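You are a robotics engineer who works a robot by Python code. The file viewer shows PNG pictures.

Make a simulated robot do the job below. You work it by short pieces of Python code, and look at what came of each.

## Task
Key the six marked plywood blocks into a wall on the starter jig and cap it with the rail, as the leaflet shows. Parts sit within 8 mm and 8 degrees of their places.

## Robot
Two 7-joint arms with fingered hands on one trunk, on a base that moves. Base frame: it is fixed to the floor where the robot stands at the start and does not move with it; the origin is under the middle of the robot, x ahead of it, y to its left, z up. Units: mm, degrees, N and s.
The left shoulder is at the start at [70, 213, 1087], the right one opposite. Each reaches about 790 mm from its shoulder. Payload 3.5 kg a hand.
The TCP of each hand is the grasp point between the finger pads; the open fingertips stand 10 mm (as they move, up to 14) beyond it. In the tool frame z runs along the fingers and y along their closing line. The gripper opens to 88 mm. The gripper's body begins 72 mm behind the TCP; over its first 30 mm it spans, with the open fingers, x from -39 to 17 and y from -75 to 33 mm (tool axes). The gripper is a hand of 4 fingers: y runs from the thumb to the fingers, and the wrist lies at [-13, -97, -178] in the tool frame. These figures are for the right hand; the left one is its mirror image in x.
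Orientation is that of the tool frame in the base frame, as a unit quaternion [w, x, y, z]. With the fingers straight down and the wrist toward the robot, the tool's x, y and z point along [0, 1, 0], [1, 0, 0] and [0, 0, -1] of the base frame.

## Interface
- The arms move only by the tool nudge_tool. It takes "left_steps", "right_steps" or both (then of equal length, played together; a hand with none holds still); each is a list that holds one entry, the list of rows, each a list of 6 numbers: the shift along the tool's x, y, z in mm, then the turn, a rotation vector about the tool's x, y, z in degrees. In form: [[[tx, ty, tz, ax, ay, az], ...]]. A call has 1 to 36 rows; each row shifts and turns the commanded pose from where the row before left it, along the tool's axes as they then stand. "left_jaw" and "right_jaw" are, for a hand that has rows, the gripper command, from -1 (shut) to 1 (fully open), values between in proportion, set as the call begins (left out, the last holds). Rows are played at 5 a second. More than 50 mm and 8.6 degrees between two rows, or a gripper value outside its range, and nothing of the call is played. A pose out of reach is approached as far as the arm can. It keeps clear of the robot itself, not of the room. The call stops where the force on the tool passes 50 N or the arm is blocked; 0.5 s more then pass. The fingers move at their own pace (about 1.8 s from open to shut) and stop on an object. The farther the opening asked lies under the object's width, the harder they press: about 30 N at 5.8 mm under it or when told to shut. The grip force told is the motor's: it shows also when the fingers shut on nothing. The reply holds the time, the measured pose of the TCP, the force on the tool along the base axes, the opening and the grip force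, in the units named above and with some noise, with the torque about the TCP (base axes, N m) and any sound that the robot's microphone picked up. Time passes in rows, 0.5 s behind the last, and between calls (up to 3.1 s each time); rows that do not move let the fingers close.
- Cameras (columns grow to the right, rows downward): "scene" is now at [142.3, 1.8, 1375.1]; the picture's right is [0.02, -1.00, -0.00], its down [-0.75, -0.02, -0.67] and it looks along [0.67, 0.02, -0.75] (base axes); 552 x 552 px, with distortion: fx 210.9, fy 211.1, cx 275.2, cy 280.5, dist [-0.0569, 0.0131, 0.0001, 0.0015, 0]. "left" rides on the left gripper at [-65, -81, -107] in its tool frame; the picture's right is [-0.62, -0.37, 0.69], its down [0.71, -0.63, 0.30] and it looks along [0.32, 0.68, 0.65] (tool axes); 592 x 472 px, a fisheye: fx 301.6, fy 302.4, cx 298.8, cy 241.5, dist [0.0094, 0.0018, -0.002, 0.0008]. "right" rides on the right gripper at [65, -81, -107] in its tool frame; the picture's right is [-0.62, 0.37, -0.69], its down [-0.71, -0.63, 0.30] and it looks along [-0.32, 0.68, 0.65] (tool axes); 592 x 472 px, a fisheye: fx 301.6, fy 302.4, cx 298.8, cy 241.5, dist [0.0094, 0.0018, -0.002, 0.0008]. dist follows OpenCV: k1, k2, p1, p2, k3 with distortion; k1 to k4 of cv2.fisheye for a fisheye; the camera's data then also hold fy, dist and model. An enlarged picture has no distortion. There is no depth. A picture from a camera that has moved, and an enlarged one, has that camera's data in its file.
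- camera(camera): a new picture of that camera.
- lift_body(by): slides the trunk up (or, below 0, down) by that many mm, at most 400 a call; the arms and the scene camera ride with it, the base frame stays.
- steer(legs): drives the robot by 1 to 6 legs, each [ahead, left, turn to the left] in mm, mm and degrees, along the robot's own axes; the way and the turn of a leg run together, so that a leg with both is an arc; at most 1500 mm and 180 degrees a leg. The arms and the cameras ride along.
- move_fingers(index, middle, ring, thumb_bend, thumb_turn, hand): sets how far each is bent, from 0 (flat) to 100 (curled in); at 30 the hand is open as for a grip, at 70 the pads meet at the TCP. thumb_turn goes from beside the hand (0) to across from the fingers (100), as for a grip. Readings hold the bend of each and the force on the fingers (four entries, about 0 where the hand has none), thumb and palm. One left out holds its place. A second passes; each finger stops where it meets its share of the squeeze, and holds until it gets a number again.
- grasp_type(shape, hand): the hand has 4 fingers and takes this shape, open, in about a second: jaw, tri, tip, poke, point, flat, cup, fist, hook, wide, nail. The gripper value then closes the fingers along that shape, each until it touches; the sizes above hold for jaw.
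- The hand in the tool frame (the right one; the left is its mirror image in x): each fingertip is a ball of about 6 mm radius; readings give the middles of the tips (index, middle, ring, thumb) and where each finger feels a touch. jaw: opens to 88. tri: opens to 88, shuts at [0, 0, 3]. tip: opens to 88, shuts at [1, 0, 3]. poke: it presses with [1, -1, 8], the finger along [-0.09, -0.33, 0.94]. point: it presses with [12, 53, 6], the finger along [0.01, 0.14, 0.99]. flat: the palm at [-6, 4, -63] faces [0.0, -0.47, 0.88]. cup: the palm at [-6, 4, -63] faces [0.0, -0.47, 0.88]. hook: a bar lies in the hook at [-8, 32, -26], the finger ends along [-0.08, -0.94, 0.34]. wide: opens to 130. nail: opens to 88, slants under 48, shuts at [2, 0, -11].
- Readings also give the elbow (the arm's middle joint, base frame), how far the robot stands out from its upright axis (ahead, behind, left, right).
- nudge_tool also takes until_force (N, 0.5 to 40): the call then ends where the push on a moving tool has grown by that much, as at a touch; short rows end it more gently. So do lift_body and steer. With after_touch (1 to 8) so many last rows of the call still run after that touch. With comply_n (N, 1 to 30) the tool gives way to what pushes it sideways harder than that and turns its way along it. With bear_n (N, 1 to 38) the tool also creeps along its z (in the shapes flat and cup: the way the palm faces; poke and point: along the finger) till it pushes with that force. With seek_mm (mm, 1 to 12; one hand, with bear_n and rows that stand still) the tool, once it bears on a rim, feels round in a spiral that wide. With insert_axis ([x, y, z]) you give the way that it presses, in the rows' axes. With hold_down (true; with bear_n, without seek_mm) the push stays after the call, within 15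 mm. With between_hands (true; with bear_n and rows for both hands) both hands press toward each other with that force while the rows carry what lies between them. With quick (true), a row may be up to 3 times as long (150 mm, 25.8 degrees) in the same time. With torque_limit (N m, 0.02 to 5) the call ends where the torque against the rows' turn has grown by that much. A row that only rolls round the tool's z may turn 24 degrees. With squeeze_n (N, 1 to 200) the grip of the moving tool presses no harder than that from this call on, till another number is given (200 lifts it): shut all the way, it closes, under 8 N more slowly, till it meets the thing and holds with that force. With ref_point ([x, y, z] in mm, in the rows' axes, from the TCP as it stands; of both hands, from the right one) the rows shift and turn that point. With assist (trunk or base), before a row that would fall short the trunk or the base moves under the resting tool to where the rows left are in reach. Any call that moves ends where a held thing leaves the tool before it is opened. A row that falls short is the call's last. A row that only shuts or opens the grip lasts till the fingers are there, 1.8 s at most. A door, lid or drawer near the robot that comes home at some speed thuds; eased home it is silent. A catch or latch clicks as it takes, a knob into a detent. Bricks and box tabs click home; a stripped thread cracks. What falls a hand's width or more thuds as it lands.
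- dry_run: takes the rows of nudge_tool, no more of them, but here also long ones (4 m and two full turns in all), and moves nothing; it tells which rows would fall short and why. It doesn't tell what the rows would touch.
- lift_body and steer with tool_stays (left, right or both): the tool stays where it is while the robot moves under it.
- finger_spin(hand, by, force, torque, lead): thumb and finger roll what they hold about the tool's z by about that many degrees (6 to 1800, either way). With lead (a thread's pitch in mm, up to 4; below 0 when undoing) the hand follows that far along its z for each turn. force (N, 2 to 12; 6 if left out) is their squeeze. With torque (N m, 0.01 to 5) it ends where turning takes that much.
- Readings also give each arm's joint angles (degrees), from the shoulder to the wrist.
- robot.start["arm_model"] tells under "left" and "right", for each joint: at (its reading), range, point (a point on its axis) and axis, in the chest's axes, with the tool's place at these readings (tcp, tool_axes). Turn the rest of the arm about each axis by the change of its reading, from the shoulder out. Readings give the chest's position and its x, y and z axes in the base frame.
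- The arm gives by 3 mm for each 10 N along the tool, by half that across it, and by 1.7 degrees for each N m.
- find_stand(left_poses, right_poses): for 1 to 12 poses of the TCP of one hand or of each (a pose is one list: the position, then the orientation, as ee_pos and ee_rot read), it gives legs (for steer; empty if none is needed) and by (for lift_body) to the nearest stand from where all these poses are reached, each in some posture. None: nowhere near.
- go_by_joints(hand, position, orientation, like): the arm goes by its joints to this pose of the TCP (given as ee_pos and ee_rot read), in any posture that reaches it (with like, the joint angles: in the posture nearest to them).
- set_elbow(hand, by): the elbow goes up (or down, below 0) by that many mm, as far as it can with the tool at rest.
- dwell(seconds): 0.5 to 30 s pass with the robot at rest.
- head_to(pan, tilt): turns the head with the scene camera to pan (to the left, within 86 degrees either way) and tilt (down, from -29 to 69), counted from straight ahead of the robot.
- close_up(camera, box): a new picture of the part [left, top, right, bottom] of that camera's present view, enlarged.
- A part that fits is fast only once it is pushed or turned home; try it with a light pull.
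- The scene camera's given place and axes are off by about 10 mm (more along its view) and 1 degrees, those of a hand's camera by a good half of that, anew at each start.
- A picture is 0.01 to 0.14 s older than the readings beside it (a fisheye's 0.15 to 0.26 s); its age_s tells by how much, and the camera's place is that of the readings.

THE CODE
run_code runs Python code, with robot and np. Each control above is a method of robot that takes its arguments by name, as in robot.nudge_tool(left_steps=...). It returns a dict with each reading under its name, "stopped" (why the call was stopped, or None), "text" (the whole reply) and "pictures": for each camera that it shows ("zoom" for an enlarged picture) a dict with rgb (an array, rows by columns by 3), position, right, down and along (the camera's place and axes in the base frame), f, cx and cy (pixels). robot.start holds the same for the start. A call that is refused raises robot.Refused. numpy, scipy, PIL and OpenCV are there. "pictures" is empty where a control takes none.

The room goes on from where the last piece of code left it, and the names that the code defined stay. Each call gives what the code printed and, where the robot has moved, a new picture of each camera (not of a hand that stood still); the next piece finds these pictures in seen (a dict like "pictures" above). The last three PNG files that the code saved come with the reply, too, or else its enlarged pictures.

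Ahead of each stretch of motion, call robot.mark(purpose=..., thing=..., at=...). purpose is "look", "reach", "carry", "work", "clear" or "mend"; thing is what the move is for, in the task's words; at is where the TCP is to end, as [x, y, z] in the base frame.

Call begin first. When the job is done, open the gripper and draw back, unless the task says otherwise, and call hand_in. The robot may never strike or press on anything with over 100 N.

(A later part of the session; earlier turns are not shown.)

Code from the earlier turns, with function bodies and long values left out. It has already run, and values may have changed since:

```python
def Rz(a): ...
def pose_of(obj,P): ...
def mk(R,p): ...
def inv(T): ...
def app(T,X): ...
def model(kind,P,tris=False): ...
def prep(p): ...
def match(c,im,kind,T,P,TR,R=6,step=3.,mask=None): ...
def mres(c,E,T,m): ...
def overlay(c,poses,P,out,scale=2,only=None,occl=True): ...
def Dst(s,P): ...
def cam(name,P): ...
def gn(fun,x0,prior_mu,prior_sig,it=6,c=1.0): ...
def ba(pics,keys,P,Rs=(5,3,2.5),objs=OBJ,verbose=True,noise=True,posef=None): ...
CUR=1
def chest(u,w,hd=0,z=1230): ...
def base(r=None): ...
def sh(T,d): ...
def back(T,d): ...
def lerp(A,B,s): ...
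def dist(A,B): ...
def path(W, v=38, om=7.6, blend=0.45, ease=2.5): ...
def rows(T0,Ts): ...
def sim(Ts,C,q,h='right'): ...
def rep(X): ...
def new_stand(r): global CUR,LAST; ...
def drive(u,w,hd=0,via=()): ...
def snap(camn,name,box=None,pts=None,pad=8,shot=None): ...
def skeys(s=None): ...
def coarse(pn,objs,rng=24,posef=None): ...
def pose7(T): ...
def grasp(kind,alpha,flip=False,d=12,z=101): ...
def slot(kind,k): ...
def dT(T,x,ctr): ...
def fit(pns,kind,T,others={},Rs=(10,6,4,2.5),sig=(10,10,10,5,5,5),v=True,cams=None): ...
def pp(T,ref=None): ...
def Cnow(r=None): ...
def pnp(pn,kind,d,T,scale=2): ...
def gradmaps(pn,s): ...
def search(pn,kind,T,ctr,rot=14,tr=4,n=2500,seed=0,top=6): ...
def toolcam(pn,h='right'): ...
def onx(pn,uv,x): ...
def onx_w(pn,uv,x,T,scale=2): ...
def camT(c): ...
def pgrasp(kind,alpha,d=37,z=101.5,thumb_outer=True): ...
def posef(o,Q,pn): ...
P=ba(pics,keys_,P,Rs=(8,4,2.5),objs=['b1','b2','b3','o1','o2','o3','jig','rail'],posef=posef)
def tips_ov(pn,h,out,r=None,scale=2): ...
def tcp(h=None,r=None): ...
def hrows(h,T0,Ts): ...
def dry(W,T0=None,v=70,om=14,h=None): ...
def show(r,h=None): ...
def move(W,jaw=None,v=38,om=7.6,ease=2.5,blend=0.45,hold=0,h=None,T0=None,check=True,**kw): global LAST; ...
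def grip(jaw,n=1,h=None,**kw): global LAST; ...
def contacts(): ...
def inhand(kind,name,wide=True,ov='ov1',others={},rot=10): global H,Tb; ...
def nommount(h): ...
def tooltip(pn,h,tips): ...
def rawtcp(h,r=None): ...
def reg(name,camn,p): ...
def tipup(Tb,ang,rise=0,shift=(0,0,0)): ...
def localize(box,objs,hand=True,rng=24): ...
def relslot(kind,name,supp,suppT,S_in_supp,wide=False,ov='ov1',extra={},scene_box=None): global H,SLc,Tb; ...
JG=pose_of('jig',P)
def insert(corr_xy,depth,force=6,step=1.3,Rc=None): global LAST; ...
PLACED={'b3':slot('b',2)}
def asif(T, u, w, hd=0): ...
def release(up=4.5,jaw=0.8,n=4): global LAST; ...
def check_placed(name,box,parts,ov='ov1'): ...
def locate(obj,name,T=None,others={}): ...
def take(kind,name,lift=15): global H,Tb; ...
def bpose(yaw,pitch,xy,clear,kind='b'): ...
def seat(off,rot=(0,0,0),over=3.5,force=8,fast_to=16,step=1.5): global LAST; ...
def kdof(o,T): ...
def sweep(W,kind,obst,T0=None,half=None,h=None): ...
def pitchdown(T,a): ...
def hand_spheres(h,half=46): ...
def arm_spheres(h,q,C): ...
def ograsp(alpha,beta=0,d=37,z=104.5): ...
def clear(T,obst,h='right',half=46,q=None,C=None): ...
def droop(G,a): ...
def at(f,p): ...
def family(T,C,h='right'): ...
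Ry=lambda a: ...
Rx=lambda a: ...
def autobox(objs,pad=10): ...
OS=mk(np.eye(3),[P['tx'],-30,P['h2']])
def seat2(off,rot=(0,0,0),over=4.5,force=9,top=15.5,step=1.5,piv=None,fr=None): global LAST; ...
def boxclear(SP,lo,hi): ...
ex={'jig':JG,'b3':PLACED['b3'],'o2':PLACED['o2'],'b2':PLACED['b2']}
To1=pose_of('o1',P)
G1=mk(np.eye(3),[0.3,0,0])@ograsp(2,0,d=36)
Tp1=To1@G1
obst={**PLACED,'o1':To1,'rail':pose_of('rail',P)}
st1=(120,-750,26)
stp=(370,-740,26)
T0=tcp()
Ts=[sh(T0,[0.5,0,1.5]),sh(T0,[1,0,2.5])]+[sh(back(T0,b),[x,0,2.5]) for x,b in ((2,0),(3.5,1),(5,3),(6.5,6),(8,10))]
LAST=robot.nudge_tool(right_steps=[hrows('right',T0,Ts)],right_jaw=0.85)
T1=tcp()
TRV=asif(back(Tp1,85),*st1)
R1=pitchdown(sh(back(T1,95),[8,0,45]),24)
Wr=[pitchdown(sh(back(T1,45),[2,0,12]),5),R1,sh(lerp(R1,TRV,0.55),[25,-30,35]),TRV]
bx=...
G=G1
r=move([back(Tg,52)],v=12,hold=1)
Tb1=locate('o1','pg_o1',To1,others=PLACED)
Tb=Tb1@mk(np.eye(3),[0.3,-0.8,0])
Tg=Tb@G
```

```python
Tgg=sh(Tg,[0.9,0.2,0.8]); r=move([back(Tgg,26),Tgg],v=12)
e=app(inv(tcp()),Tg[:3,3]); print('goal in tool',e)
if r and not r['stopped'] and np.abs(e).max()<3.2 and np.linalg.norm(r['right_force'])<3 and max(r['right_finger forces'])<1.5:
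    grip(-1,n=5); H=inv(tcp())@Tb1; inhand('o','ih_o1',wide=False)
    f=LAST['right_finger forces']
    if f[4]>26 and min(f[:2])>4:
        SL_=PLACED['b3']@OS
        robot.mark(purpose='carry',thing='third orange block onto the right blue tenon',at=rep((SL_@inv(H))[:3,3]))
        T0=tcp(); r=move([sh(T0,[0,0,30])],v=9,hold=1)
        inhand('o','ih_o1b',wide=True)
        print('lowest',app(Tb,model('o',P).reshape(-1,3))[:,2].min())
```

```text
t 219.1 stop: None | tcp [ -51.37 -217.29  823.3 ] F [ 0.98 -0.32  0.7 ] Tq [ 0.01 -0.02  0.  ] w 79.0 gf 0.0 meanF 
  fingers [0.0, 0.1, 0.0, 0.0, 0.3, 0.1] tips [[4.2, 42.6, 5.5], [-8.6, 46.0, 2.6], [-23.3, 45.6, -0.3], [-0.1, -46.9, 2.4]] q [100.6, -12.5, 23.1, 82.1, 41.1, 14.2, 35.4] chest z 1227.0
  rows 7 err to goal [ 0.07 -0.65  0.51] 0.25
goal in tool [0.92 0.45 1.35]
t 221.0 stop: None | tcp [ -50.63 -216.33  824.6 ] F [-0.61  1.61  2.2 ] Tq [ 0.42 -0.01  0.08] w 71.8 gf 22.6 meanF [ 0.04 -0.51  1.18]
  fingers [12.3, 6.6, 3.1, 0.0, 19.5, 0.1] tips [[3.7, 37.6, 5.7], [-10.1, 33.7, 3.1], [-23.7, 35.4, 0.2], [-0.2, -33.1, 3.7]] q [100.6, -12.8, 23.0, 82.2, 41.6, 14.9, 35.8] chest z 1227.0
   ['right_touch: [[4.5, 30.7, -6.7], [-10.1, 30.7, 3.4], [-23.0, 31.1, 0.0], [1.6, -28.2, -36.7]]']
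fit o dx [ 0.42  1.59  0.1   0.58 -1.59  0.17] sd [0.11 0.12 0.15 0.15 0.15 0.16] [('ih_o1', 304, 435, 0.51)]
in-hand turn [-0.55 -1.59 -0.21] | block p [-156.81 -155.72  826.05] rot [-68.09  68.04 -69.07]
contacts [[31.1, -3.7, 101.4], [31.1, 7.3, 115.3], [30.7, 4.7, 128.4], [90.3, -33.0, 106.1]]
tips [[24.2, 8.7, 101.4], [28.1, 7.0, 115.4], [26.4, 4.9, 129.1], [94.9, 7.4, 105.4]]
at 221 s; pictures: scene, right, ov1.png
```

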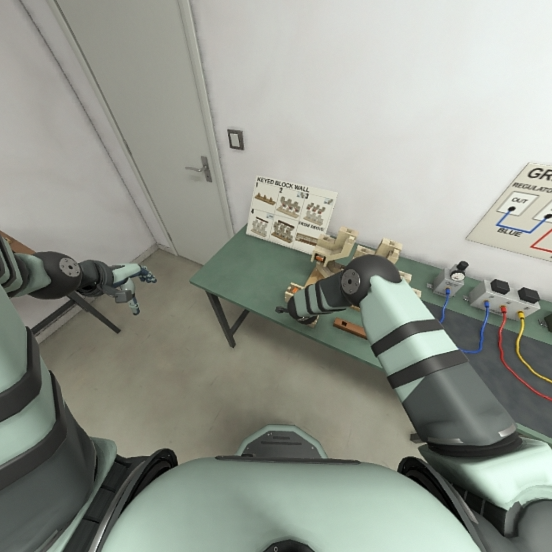

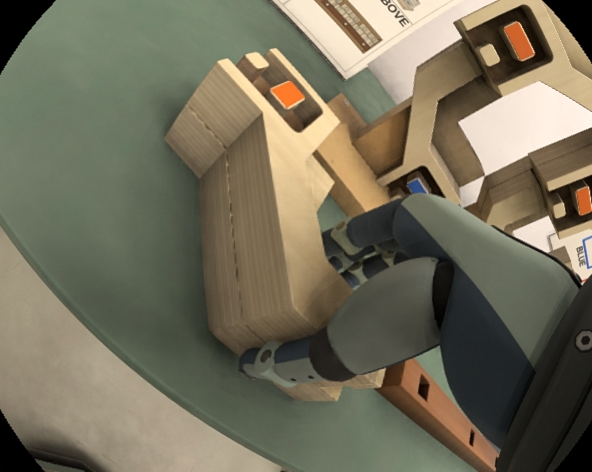

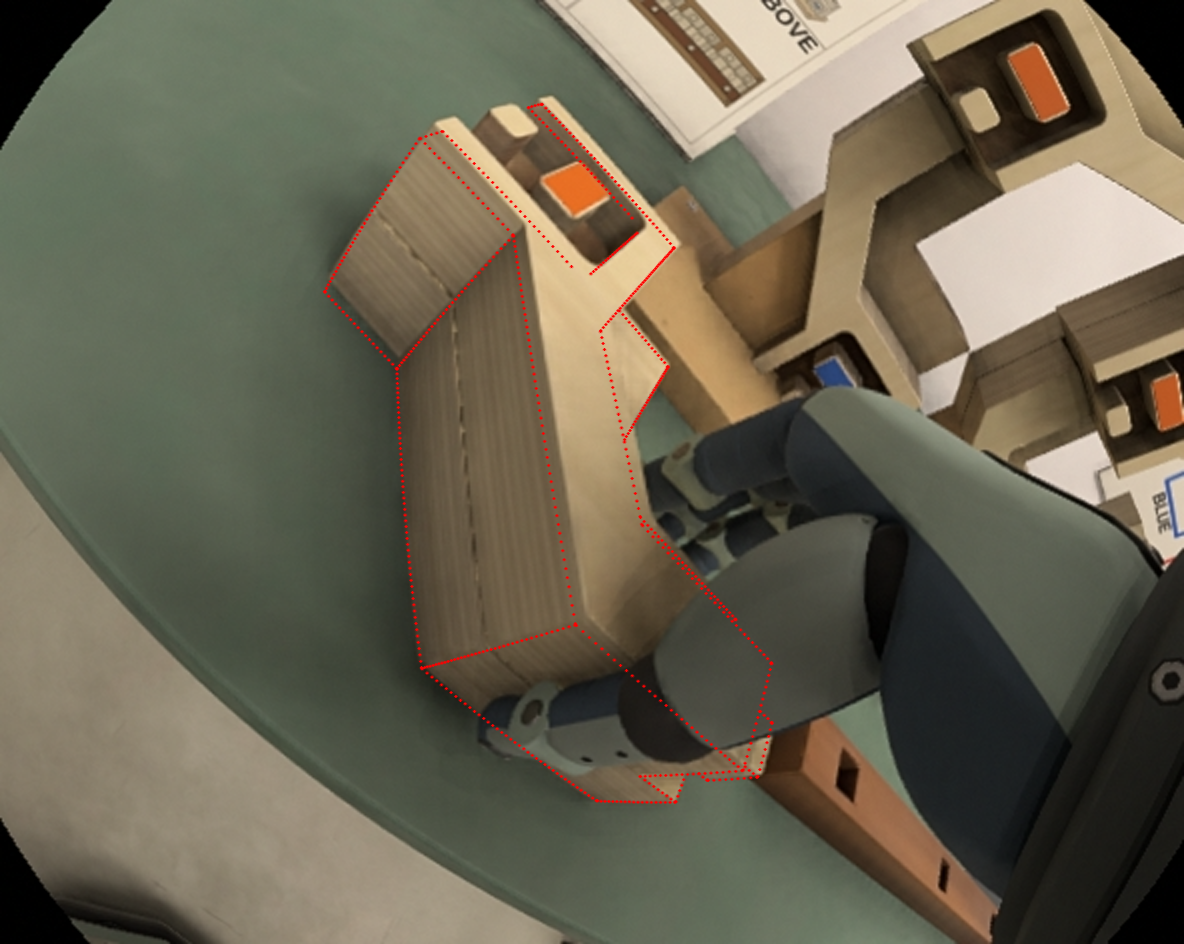

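```python
grip(-1,n=4); print(LAST['right_bend'])
H=inv(tcp())@Tb1; inhand('o','ih_o1a',wide=True,rot=6)
print('edge in tool',app(H,[89.7,-29.5,104.5]),'X axis in tool',H[:3,0])
```

```text
t 222.1 stop: None | tcp [ -50.95 -217.31  824.9 ] F [-0.71  1.6   4.5 ] Tq [ 0.63  0.07 -0.04] w 72.6 gf 30.6 meanF [-0.58  1.93  3.3 ]
  fingers [18.6, 9.5, 4.3, 0.0, 30.0, 0.0] tips [[5.0, 38.1, 4.5], [-8.6, 35.3, 4.1], [-23.4, 35.2, 0.9], [-0.2, -33.1, 3.7]] q [100.6, -12.9, 23.0, 82.3, 41.8, 15.2, 36.1] chest z 1227.0
   ['right_touch: [[5.5, 32.1, -5.2], [-8.5, 31.7, 2.7], [-23.4, 31.2, 0.3], [1.5, -28.2, -35.5]]']
[38.0, 44.0, 44.0, 37.0, 99.0]
fit o dx [-0.39 -0.35  0.48 -0.33 -0.17 -0.52] sd [0.07 0.1  0.1  0.08 0.09 0.1 ] [('ih_o1a', 351, 414, 0.21)]
in-hand turn [ 0.23 -0.17  0.5 ] | block p [-157.61 -155.3   830.05] rot [-69.44  69.19 -69.49]
contacts [[30.0, -0.9, 101.2], [30.1, 7.5, 114.9], [30.6, 5.7, 129.9], [91.1, -29.3, 106.6]]
tips [[23.7, 8.6, 101.3], [26.5, 8.8, 114.9], [26.6, 6.1, 129.9], [94.9, 10.1, 106.9]]
edge in tool [  3.64 -26.75 -35.59] X axis in tool [ 0.01 -1.   -0.03]
at 222 s; pictures: scene, ov1.png
```

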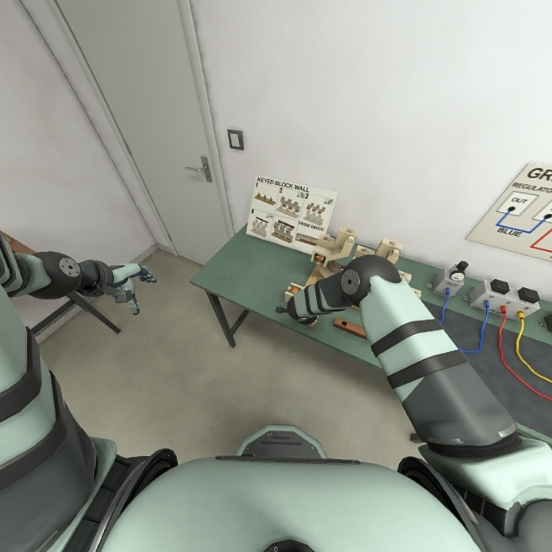

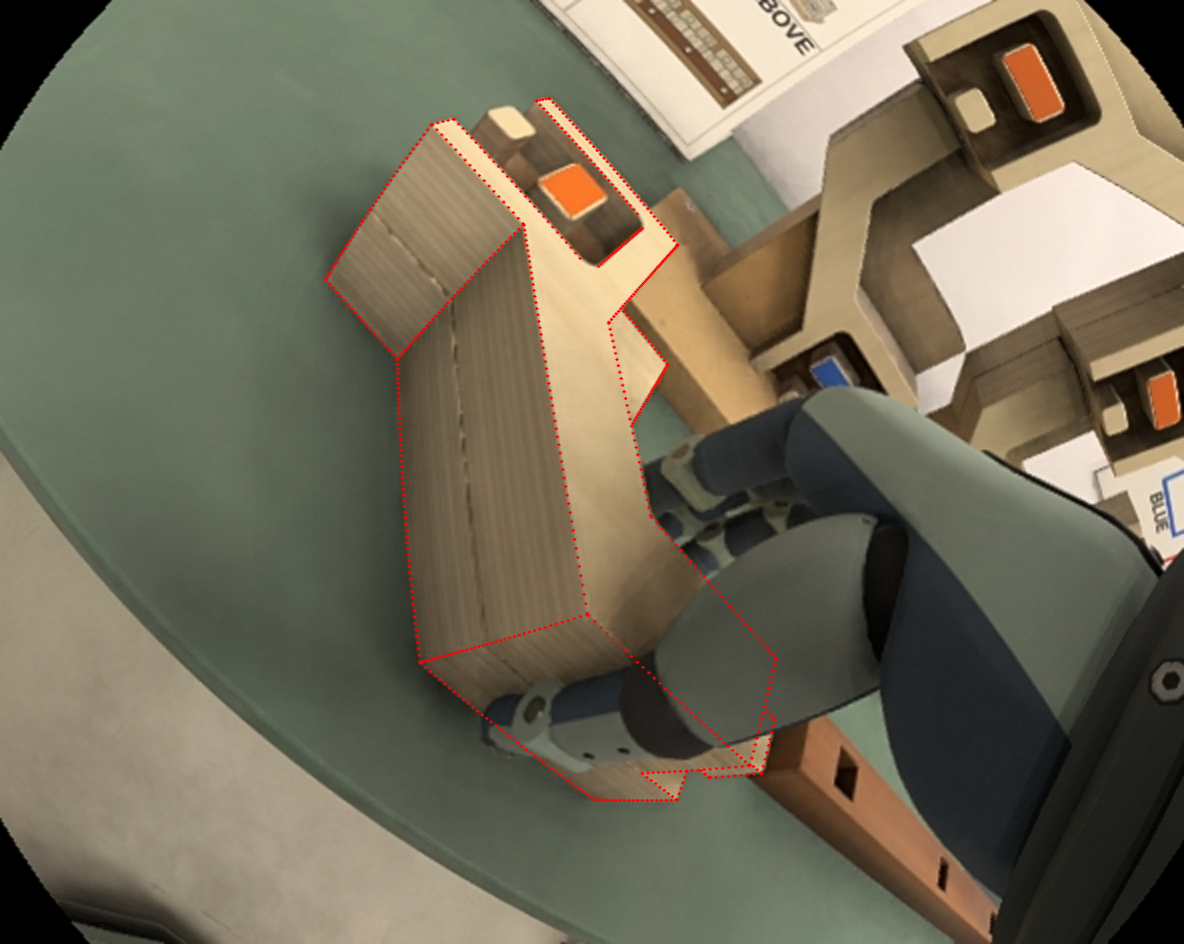

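```python
SL_=PLACED['b3']@OS
robot.mark(purpose='carry',thing='third orange block onto the right blue tenon',at=rep((SL_@inv(H))[:3,3]))
T0=tcp(); r=move([sh(T0,[0,0,22])],v=4.5,hold=2); print(LAST['right_bend'])
inhand('o','ih_o1b',wide=True,rot=12)
print('lowest',app(Tb,model('o',P).reshape(-1,3))[:,2].min(),'edge in tool',app(H,[89.7,-29.5,104.5]),'X axis in tool',H[:3,0])
```

```text
t 224.2 stop: None | tcp [ -51.64 -217.44  844.4 ] F [-0.09  0.49 -3.4 ] Tq [-0.1  -0.12  0.01] w 71.8 gf 30.6 meanF [ 0.16 -0.08 -3.52]
  fingers [13.5, 8.7, 2.6, 0.0, 26.4, 0.0] tips [[4.2, 35.2, 6.0], [-9.0, 32.6, 3.9], [-22.6, 34.0, 0.8], [-0.5, -34.3, 4.0]] q [104.6, -11.8, 24.4, 85.2, 41.7, 12.9, 35.6] chest z 1227.0
   ['right_touch: [[4.8, 30.5, -2.3], [-8.6, 30.3, 3.8], [-22.5, 30.8, -0.1], [-1.2, -31.5, 3.6]]']
  rows 9 err to goal [-0.69 -0.13 -2.5 ] 1.38
[39.0, 45.0, 45.0, 37.0, 100.0]
fit o dx [-0.1  -0.33  0.62  0.31 -0.36 -0.29] sd [0.06 0.08 0.11 0.07 0.09 0.08] [('ih_o1b', 370, 418, 0.18)]
in-hand turn [ 2.73 -5.31 -1.09] | block p [-158.61 -159.75  834.15] rot [-68.95  62.35 -73.95]
contacts [[29.9, -1.0, 102.1], [29.7, 6.7, 114.6], [29.6, 4.6, 128.9], [91.3, 10.2, 106.2]]
tips [[24.6, 6.9, 101.7], [27.4, 6.7, 115.0], [26.4, 5.3, 128.9], [94.1, 10.7, 105.4]]
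lowest 802.6514185789993 edge in tool [  5.62 -26.95 -35.32] X axis in tool [-0.01 -1.   -0.08]
at 224 s; pictures: scene, right, ov1.png
```

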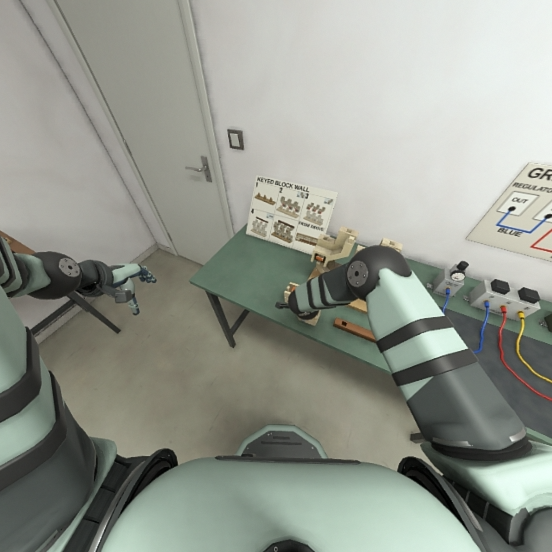

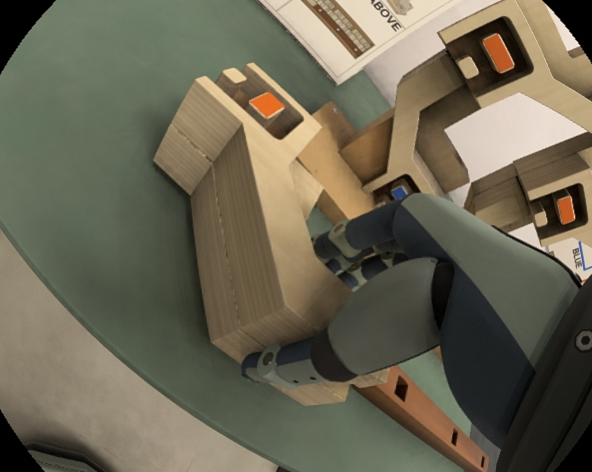

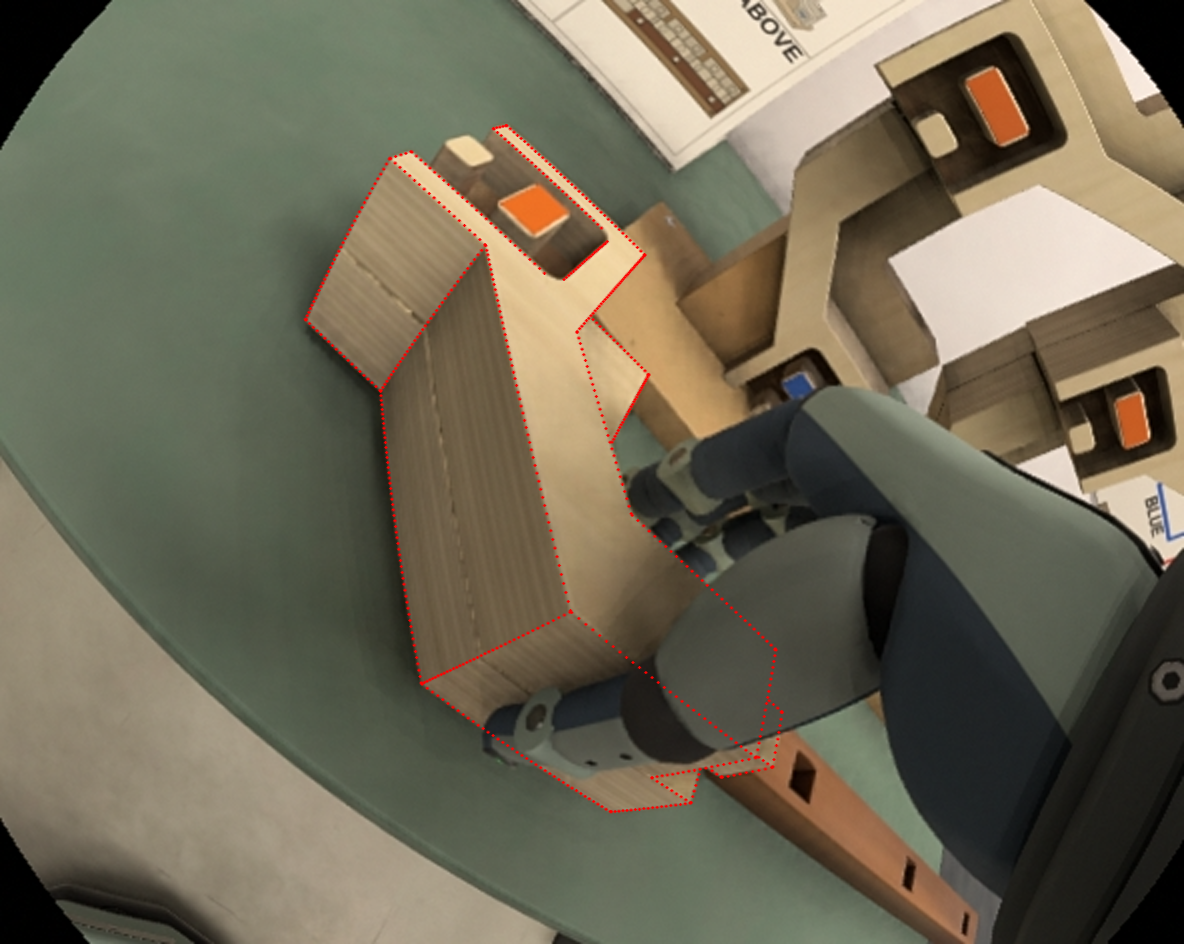

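```python
T0=tcp(); A=sh(SL_,[2,0,23])@inv(H); U=lerp(T0,A,0.48).copy(); U[:3,3]=[-28,-212,945]
W=[lerp(T0,U,0.45),U]; W[0]=sh(W[0],[0,0,6])
B=base(); U2=mk(Rz(90+stp[2]),[stp[0],stp[1],0])@inv(B)@U
V=lerp(T0,A,0.85).copy(); V[:3,3]=[282,-105,1085]; W2=[V,sh(A,[22,-5,6]),A,sh(A,[-2,0,-28])]
print(dry(W+[asif(T,*stp) for T in W2],v=40,om=8))
print(sweep(W+[U2]+W2[:3],'o',{**PLACED,'rail':pose_of('rail',P),'jig':JG}))
for T in path([T0]+W,v=22,om=6): print(T[:3,3].round(),app(T@H,model('o',P).reshape(-1,3))[:,2].min().round(),'pitch',np.degrees(np.arcsin((T@H)[2,2])).round())
```

```text
17 rows: every row is in reach
part,fingers,camera,body: {'b3': [9, 106, 174, 141], 'b1': [62, 122, 248, 162], 'b2': [84, 127, 245, 143], 'o2': [63, 97, 215, 116], 'o3': [9, 56, 196, 81], 'rail': [41, 78, 187, 113], 'jig': [35, 86, 209, 131]}
[ -51. -217.  849.] 807.0 pitch 7.0
[ -49. -217.  858.] 815.0 pitch 9.0
[ -47. -216.  869.] 823.0 pitch 12.0
[ -44. -216.  880.] 830.0 pitch 16.0
[ -42. -215.  891.] 836.0 pitch 19.0
[ -40. -215.  900.] 841.0 pitch 23.0
[ -37. -214.  910.] 846.0 pitch 27.0
[ -35. -214.  919.] 851.0 pitch 31.0
[ -33. -213.  928.] 855.0 pitch 35.0
[ -30. -213.  937.] 860.0 pitch 39.0
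[ -29. -212.  943.] 863.0 pitch 41.0
[ -28. -212.  945.] 864.0 pitch 43.0
at 224 s; pictures: scene
```

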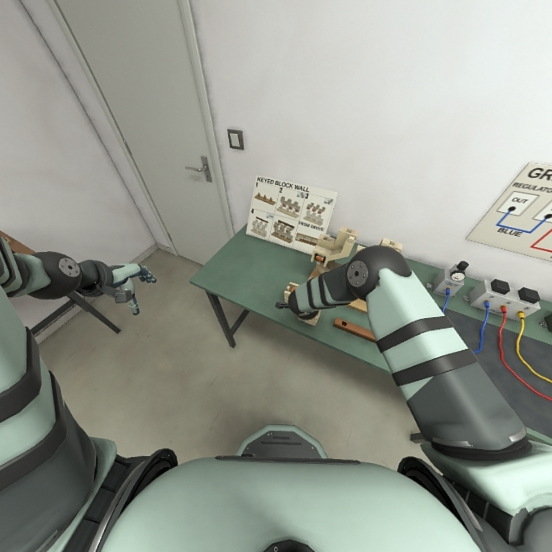

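```python
r=move(W,v=22,om=6.5,hold=1); H0=H.copy()
inhand('o','ih_o1c',wide=True)
if r and LAST['right_finger forces'][4]>22 and dist(H0,H)[1]<4:
    r=drive(*stp)
    bx=autobox({**{o:pose_of(o,P) for o in ('jig','rail')},'o3':PLACED['o3'],'o2':PLACED['o2']}); print(bx)
    localize(bx,['jig','rail'],hand=False)
    print(tcp()[:3,3])
    overlay(cam('cL%d'%CUR,P),{'jig':JG,**PLACED,'oh':tcp()@H,'rail':pose_of('rail',P)},P,'ov2')
```

```text
t 227.0 stop: None | tcp [ -27.28 -213.33  946.3 ] F [ 0.45 -0.22 -3.3 ] Tq [-0.01 -0.13  0.01] w 71.7 gf 30.4 meanF 
  fingers [13.4, 7.8, 1.6, 0.0, 25.3, 0.0] tips [[3.7, 34.9, 6.3], [-10.0, 32.7, 4.2], [-22.7, 32.8, 0.8], [-0.1, -34.4, 4.3]] q [110.6, -17.5, 29.3, 104.2, 72.0, 43.2, 17.1] chest z 1227.1
   ['right_touch: [[5.3, 30.6, -2.3], [-9.7, 29.8, 3.6], [-22.2, 29.3, -0.9], [0.0, -31.4, 3.9]]']
  rows 12 err to goal [ 0.72 -1.33  1.3 ] 0.26
fit o dx [ 0.05 -0.49  0.12 -0.18 -0.16  0.08] sd [0.08 0.13 0.06 0.11 0.05 0.12] [('ih_o1c', 355, 421, 0.17)]
in-hand turn [ 0.15 -0.46  0.91] | block p [-138.08 -207.38  893.86] rot [-35.37  33.3  -39.01]
contacts [[29.8, -1.4, 102.1], [30.0, 6.5, 116.1], [30.7, 3.8, 129.1], [91.0, 10.4, 106.4]]
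tips [[24.8, 7.0, 102.5], [27.0, 6.9, 116.4], [27.1, 5.3, 129.4], [94.0, 11.0, 106.4]]
[[-98.9, -233.7, 0.0]] -> [ 364.25 -744.59] hd 26.137079264441425
t 229.5 stop: None | tcp [ 220.52 -200.24  945.9 ] F [-0.28 -0.66 -2.6 ] Tq [-0.03 -0.18  0.  ] w 71.7 gf 30.6 meanF 
  fingers [13.1, 7.9, 1.7, 0.1, 25.1, 0.1] tips [[3.7, 34.9, 6.3], [-9.7, 31.9, 3.8], [-22.7, 32.8, 0.8], [-0.1, -34.4, 4.3]] q [110.5, -17.5, 29.4, 104.1, 71.9, 43.2, 17.0] chest z 1226.6
   ['right_touch: [[5.1, 29.7, -0.8], [-9.9, 29.7, 3.5], [-23.0, 29.4, 0.0], [0.2, -31.1, 2.9]]']
[242, 199, 370, 347]
coarse 0.0 2.0 0
cL15 ['jig 0.28(305)', 'rail 0.09(180)']
[0.31, -5.3, -0.18] [ 365.25 -743.06]
[ 221.39 -198.74  945.9 ]
at 229 s; pictures: scene, right, left, ov1.png, ov2.png
```

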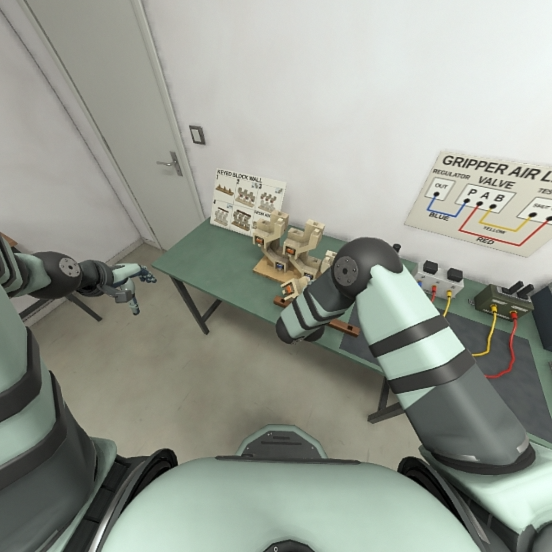

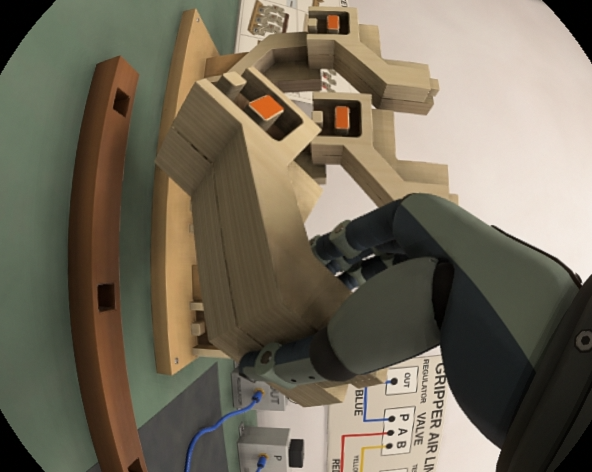

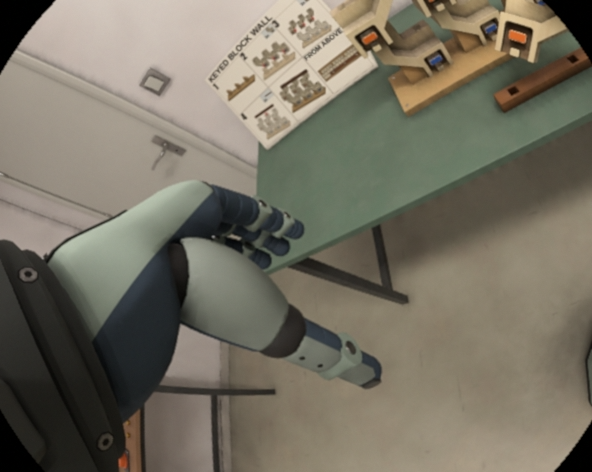

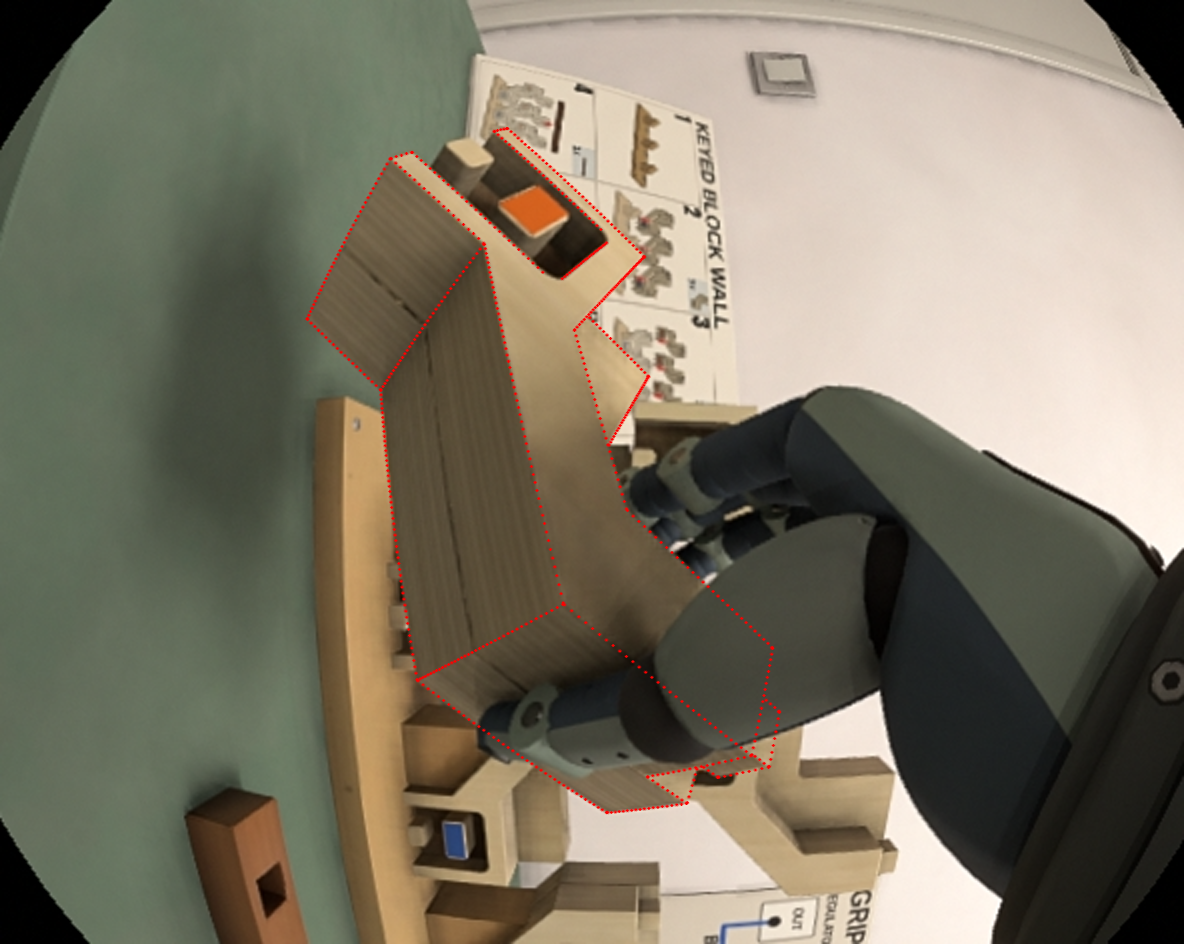

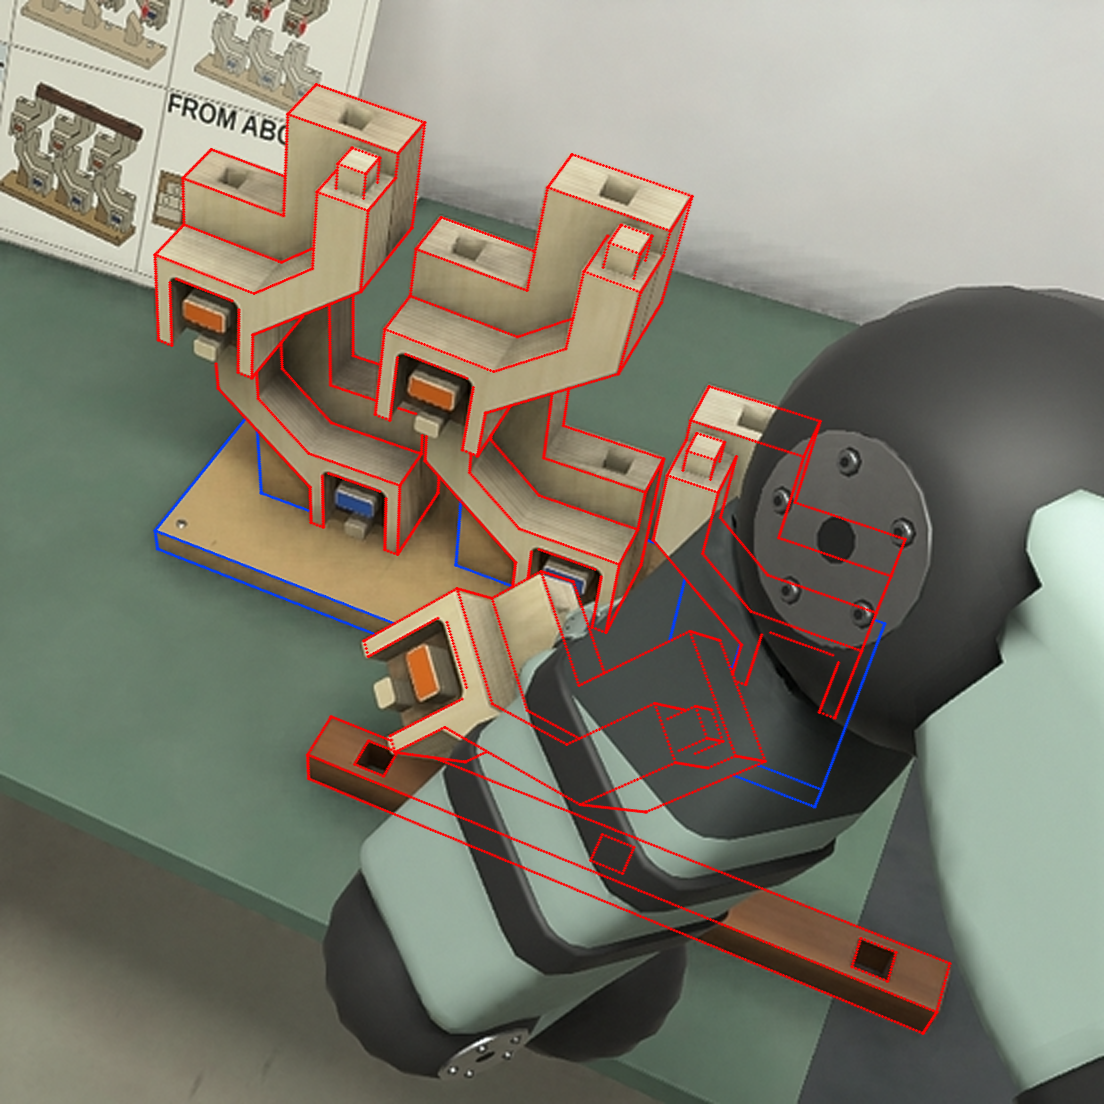

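```python
T0=tcp(); inhand('o','ih_o1d',wide=False,ov=None)
A=sh(SL_,[6,0,26])@inv(H); V=lerp(T0,A,0.72).copy(); V[:3,3]=[284,-108,1088]; W2=[V,sh(A,[24,-6,8]),A]
print(sweep(W2,'o',{**PLACED,'jig':JG})); print(dry(W2+[sh(A,[-6,0,-31])],v=30,om=6))
r=move(W2,v=24,om=6,hold=2)
ex={'jig':JG,'b1':PLACED['b1'],'o2':PLACED['o2'],'o3':PLACED['o3'],'b2':PLACED['b2']}
bx=autobox({'b':PLACED['b3'],'o':tcp()@H},pad=3)
relslot('o','po3b','b3',PLACED['b3'],OS,extra=ex,scene_box=bx,wide=True)
```

```text
fit o dx [ 0.52  0.63 -0.16 -0.05 -0.19 -0.52] sd [0.08 0.12 0.06 0.1  0.05 0.13] [('ih_o1d', 330, 420, 0.2)]
in-hand turn [ 0.41 -0.28  0.25] | block p [ 111.31 -191.71  893.01] rot [-35.14  33.24 -39.38]
contacts [[30.5, -0.5, 101.6], [29.9, 5.8, 115.8], [30.4, 4.2, 129.3], [90.7, 9.1, 106.0]]
tips [[24.7, 6.2, 102.0], [27.7, 5.9, 115.6], [26.9, 4.7, 128.9], [93.9, 10.8, 106.1]]
part,fingers,camera,body: {'b3': [12, 110, 180, 146], 'b1': [66, 149, 255, 206], 'b2': [131, 220, 351, 268], 'o2': [148, 195, 328, 215], 'o3': [13, 60, 201, 86], 'jig': [88, 149, 217, 213]}
13 rows: right hand would fall short: row 8 (row 8: the arm would meet the robot's body; short by 20.0 mm and 6.0 degrees; another posture of the arm reaches the last pose; with assist the robot looks for a place from which the rows are in reach)
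NOT MOVED right hand would fall short: row 9 (row 9: the arm would meet the robot's body; short by 19.0 mm and 6.0 degrees; another posture of the arm reaches the last pose; with assist the robot looks for a place from which the rows are in reach)
fit o dx [-0.   -0.15  0.15 -0.11 -0.09  0.17] sd [0.08 0.12 0.06 0.11 0.05 0.13] [('po3b', 331, 420, 0.21)]
fit b dx [ 0.88  3.66 -5.01  0.04  0.23 -0.02] sd [0.34 1.52 0.38 0.3  0.21 0.29] [('po3b', 61, 79, 0.2)]
HAND: in-hand turn [-0.  0. -0.] | mortise off [ -77.31 -156.17  -65.42] rot [-35.1   33.01 -39.43]
contacts [[30.5, -0.5, 101.6], [30.0, 5.8, 115.8], [30.4, 4.2, 129.3], [90.7, 9.1, 106.0]]
tips [[24.7, 6.2, 102.0], [27.7, 5.9, 115.6], [26.9, 4.7, 128.9], [93.9, 10.8, 106.1]]
fit b dx [-0.34  0.61 -0.21  0.13 -0.03  0.08] sd [0.32 1.52 1.46 0.19 0.15 0.18] [('po3bs', 135, 521, 0.31)]
fit o dx [ 0.87 -2.39 -0.37 -0.47 -0.07 -0.5 ] sd [0.14 0.28 0.29 0.2  0.2  0.16] [('po3bs', 205, 549, 0.17)]
SCENE: mortise off [ -76.26 -158.44  -65.97] rot [-35.38  32.97 -40.07]
at 229 s; pictures: scene, ov1.png, ov2.png
```

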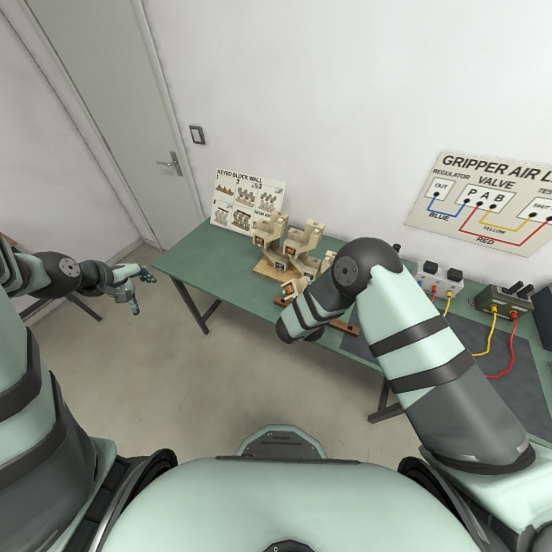

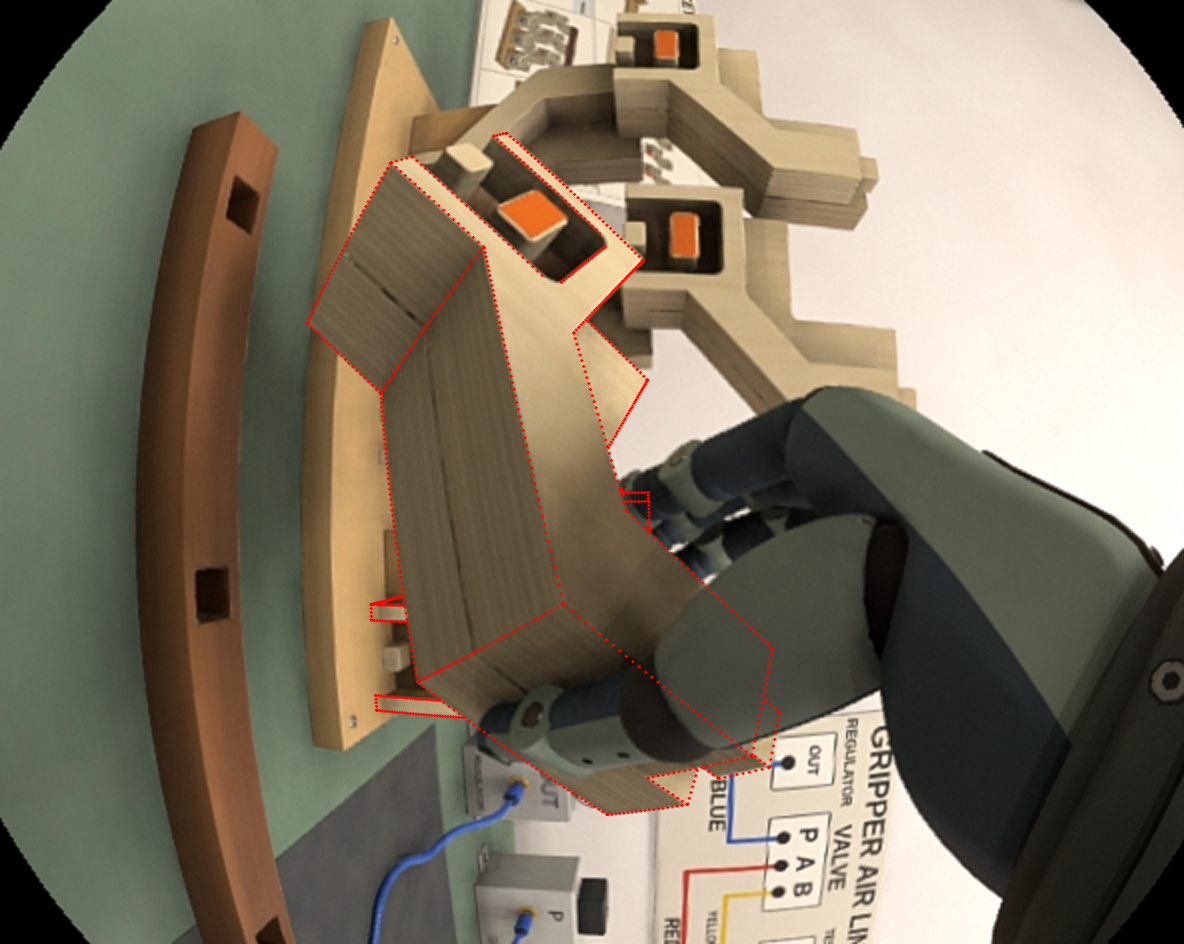

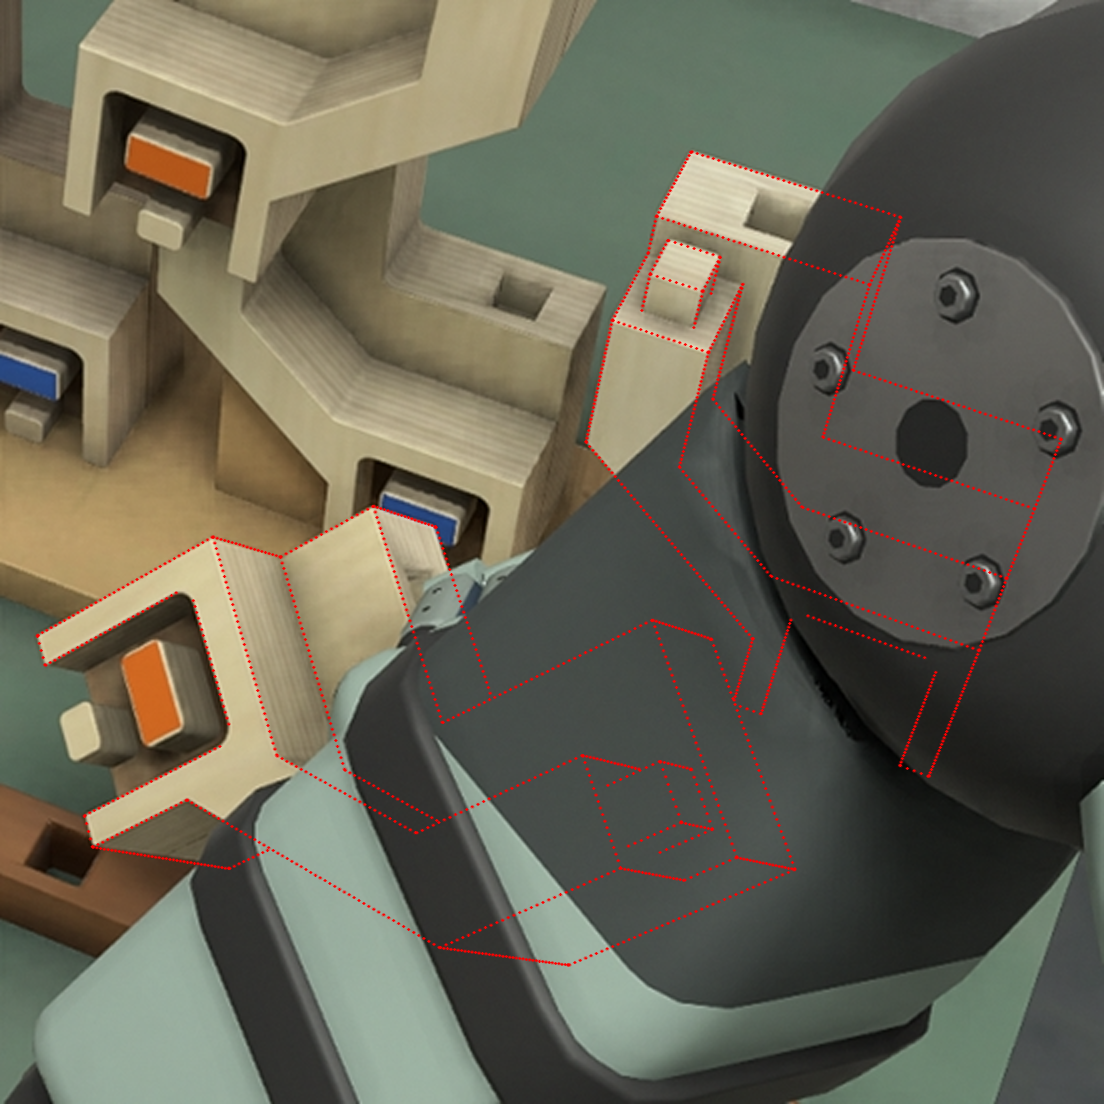

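```python
res=[]
for f in (0.45,0.6,0.72):
    for p in ([284,-108,1088],[320,-110,1075],[340,-120,1060],[320,-85,1085]):
        V=lerp(T0,A,f).copy(); V[:3,3]=p; W2=[V,sh(A,[26,-4,8]),A]
        Ts=path([T0]+W2,v=24,om=6)+[sh(A,[-6,0,-15]),sh(A,[-6,0,-31])]
        t=robot.dry_run(right_steps=[hrows('right',T0,Ts)])['text'].split('\n')[0]
        q,wv=sim(Ts,Cnow(),LAST['right_joint angles'])
        print(f,p,len(Ts),t[:70],wv,q.round(),sweep(W2,'o',{k:PLACED[k] for k in('b3','o3')})[26:])
```

```text
0.45 [284, -108, 1088] 18 every row is in reach [0.  0.  8.1] [ 117.   -5.  -19.   95.  -46.   59. -108.] {'b3': [12, 108, 180, 146], 'o3': [13, 60, 201, 86]}
0.45 [320, -110, 1075] 18 every row is in reach [0.  0.  7.3] [ 116.   -6.  -21.   95.  -45.   60. -106.] {'b3': [12, 109, 180, 146], 'o3': [13, 60, 201, 86]}
0.45 [340, -120, 1060] 18 right hand would fall short: row 9 (row 9: the arm would meet the robo [0.2 0.  0. ] [ 116.   -9.  -23.   95.  -45.   61. -102.] {'b3': [12, 110, 180, 146], 'o3': [13, 60, 201, 86]}
0.45 [320, -85, 1085] 18 every row is in reach [0.  0.  8.2] [ 117.   -5.  -19.   95.  -46.   59. -108.] {'b3': [12, 102, 180, 146], 'o3': [13, 60, 201, 86]}
0.6 [284, -108, 1088] 16 right hand would fall short: row 9 (row 9: the arm would meet the robo [0.  0.  5.1] [ 116.   -7.  -22.   95.  -45.   60. -104.] {'b3': [12, 109, 180, 146], 'o3': [13, 60, 201, 86]}
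0.6 [320, -110, 1075] 17 right hand would fall short: row 9 (row 9: the arm would meet the robo [1.9 0.3 0. ] [ 116.   -9.  -23.   95.  -45.   61. -102.] {'b3': [12, 110, 180, 146], 'o3': [13, 60, 201, 86]}
0.6 [340, -120, 1060] 17 right hand would fall short: row 8 (row 8: the arm would meet the robo [30.9  4.6  0. ] [ 116.   -8.  -23.   95.  -45.   61. -103.] {'b3': [12, 110, 180, 146], 'o3': [13, 60, 201, 86]}
0.6 [320, -85, 1085] 17 right hand would fall short: row 9 (row 9: the arm would meet the robo [0.  0.  4.9] [ 116.   -7.  -22.   95.  -45.   60. -104.] {'b3': [12, 103, 180, 146], 'o3': [13, 60, 201, 86]}
0.72 [284, -108, 1088] 16 right hand would fall short: row 9 (row 9: the arm would meet the robo [0.6 0.1 0. ] [ 116.   -9.  -23.   95.  -45.   61. -102.] {'b3': [12, 110, 180, 146], 'o3': [13, 60, 201, 86]}
0.72 [320, -110, 1075] 16 right hand would fall short: row 8 (row 8: the arm would meet the robo [26.   4.2  0. ] [ 116.   -8.  -22.   95.  -45.   61. -103.] {'b3': [12, 110, 180, 146], 'o3': [13, 60, 201, 86]}
0.72 [340, -120, 1060] 17 right hand would fall short: row 8 (row 8: the arm would meet the robo [171.2  20.2   0. ] [114. -16. -30.  95. -40.  65. -89.] {'b3': [12, 110, 180, 146], 'o3': [13, 60, 201, 86]}
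0.72 [320, -85, 1085] 16 right hand would fall short: row 8 (row 8: the arm would meet the robo [1.6 0.2 0. ] [ 116.   -9.  -23.   95.  -45.   61. -102.] {'b3': [12, 103, 180, 146], 'o3': [13, 60, 201, 86]}
at 229 s; pictures: scene
```

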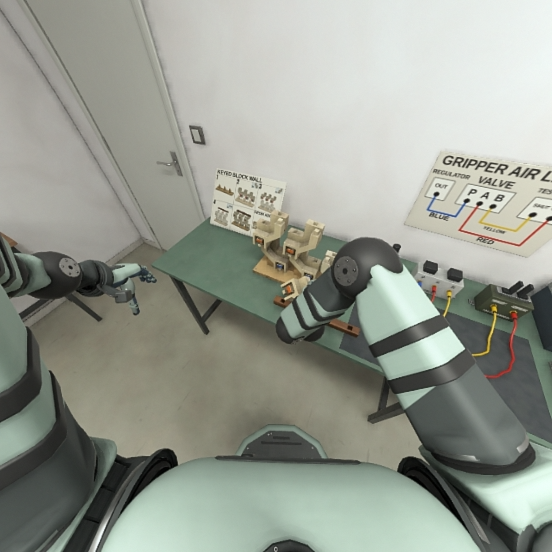

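```python
V=lerp(T0,A,0.40).copy(); V[:3,3]=[305,-108,1090]; W2=[V,sh(A,[28,-4,9]),A]
print(sweep(W2[:2],'o',{k:PLACED[k] for k in('b3','o3','b1')}))
r=move(W2,v=24,om=6,hold=2)
if r:
    bx=autobox({'b':PLACED['b3'],'o':tcp()@H},pad=3)
    relslot('o','po3b','b3',PLACED['b3'],OS,extra=ex,scene_box=bx,wide=True)
```

```text
part,fingers,camera,body: {'b3': [21, 109, 201, 164], 'o3': [40, 89, 228, 115], 'b1': [88, 149, 282, 213]}
t 233.5 stop: None | tcp [ 259.54  -39.94 1084.7 ] F [-0.43  0.63 -3.5 ] Tq [ 0.01 -0.09  0.02] w 71.8 gf 29.8 meanF [-0.24  0.05 -3.58]
  fingers [13.7, 8.2, 1.9, 0.0, 24.4, 0.0] tips [[4.5, 33.8, 5.7], [-10.4, 32.8, 3.9], [-22.7, 32.8, 0.8], [-0.1, -34.4, 4.3]] q [120.1, -11.7, -27.1, 98.6, -47.2, 60.5, -99.8] chest z 1227.0
   ['right_touch: [[5.4, 29.7, -1.2], [-10.3, 29.3, 3.8], [-22.6, 29.2, 1.1], [-0.3, -30.2, 3.7]]']
  rows 18 err to goal [-0.26  1.49 -0.75] 0.13
fit o dx [ 0.35 -0.6  -0.02  0.12  0.02  0.19] sd [0.09 0.1  0.05 0.08 0.07 0.07] [('po3b', 380, 420, 0.21)]
fit b dx [ 0.27  2.86  0.72 -0.2  -0.32  0.4 ] sd [0.27 0.21 0.18 0.15 0.19 0.18] [('po3b', 303, 339, 0.34)]
HAND: in-hand turn [-0.06  1.01  0.11] | mortise off [ 5.76 -3.06 23.99] rot [-0.72  0.26 -0.35]
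contacts [[30.7, -1.0, 101.7], [30.5, 5.9, 116.7], [30.6, 4.8, 129.2], [89.9, 9.8, 106.9]]
tips [[26.0, 5.6, 101.7], [27.0, 5.8, 116.7], [27.1, 4.2, 129.3], [94.0, 10.7, 106.7]]
fit b dx [ 0.86 -0.55  1.38 -0.13 -0.18 -0.06] sd [0.08 0.66 0.72 0.15 0.08 0.11] [('po3bs', 353, 384, 0.28)]
fit o dx [ 0.05  0.08  0.08  0.35 -0.06  0.48] sd [0.05 0.3  0.23 0.11 0.04 0.1 ] [('po3bs', 396, 543, 0.41)]
SCENE: mortise off [ 5.73 -2.76 24.15] rot [-0.37  0.2   0.13]
at 233 s; pictures: scene, right, ov1.png, ov2.png
```

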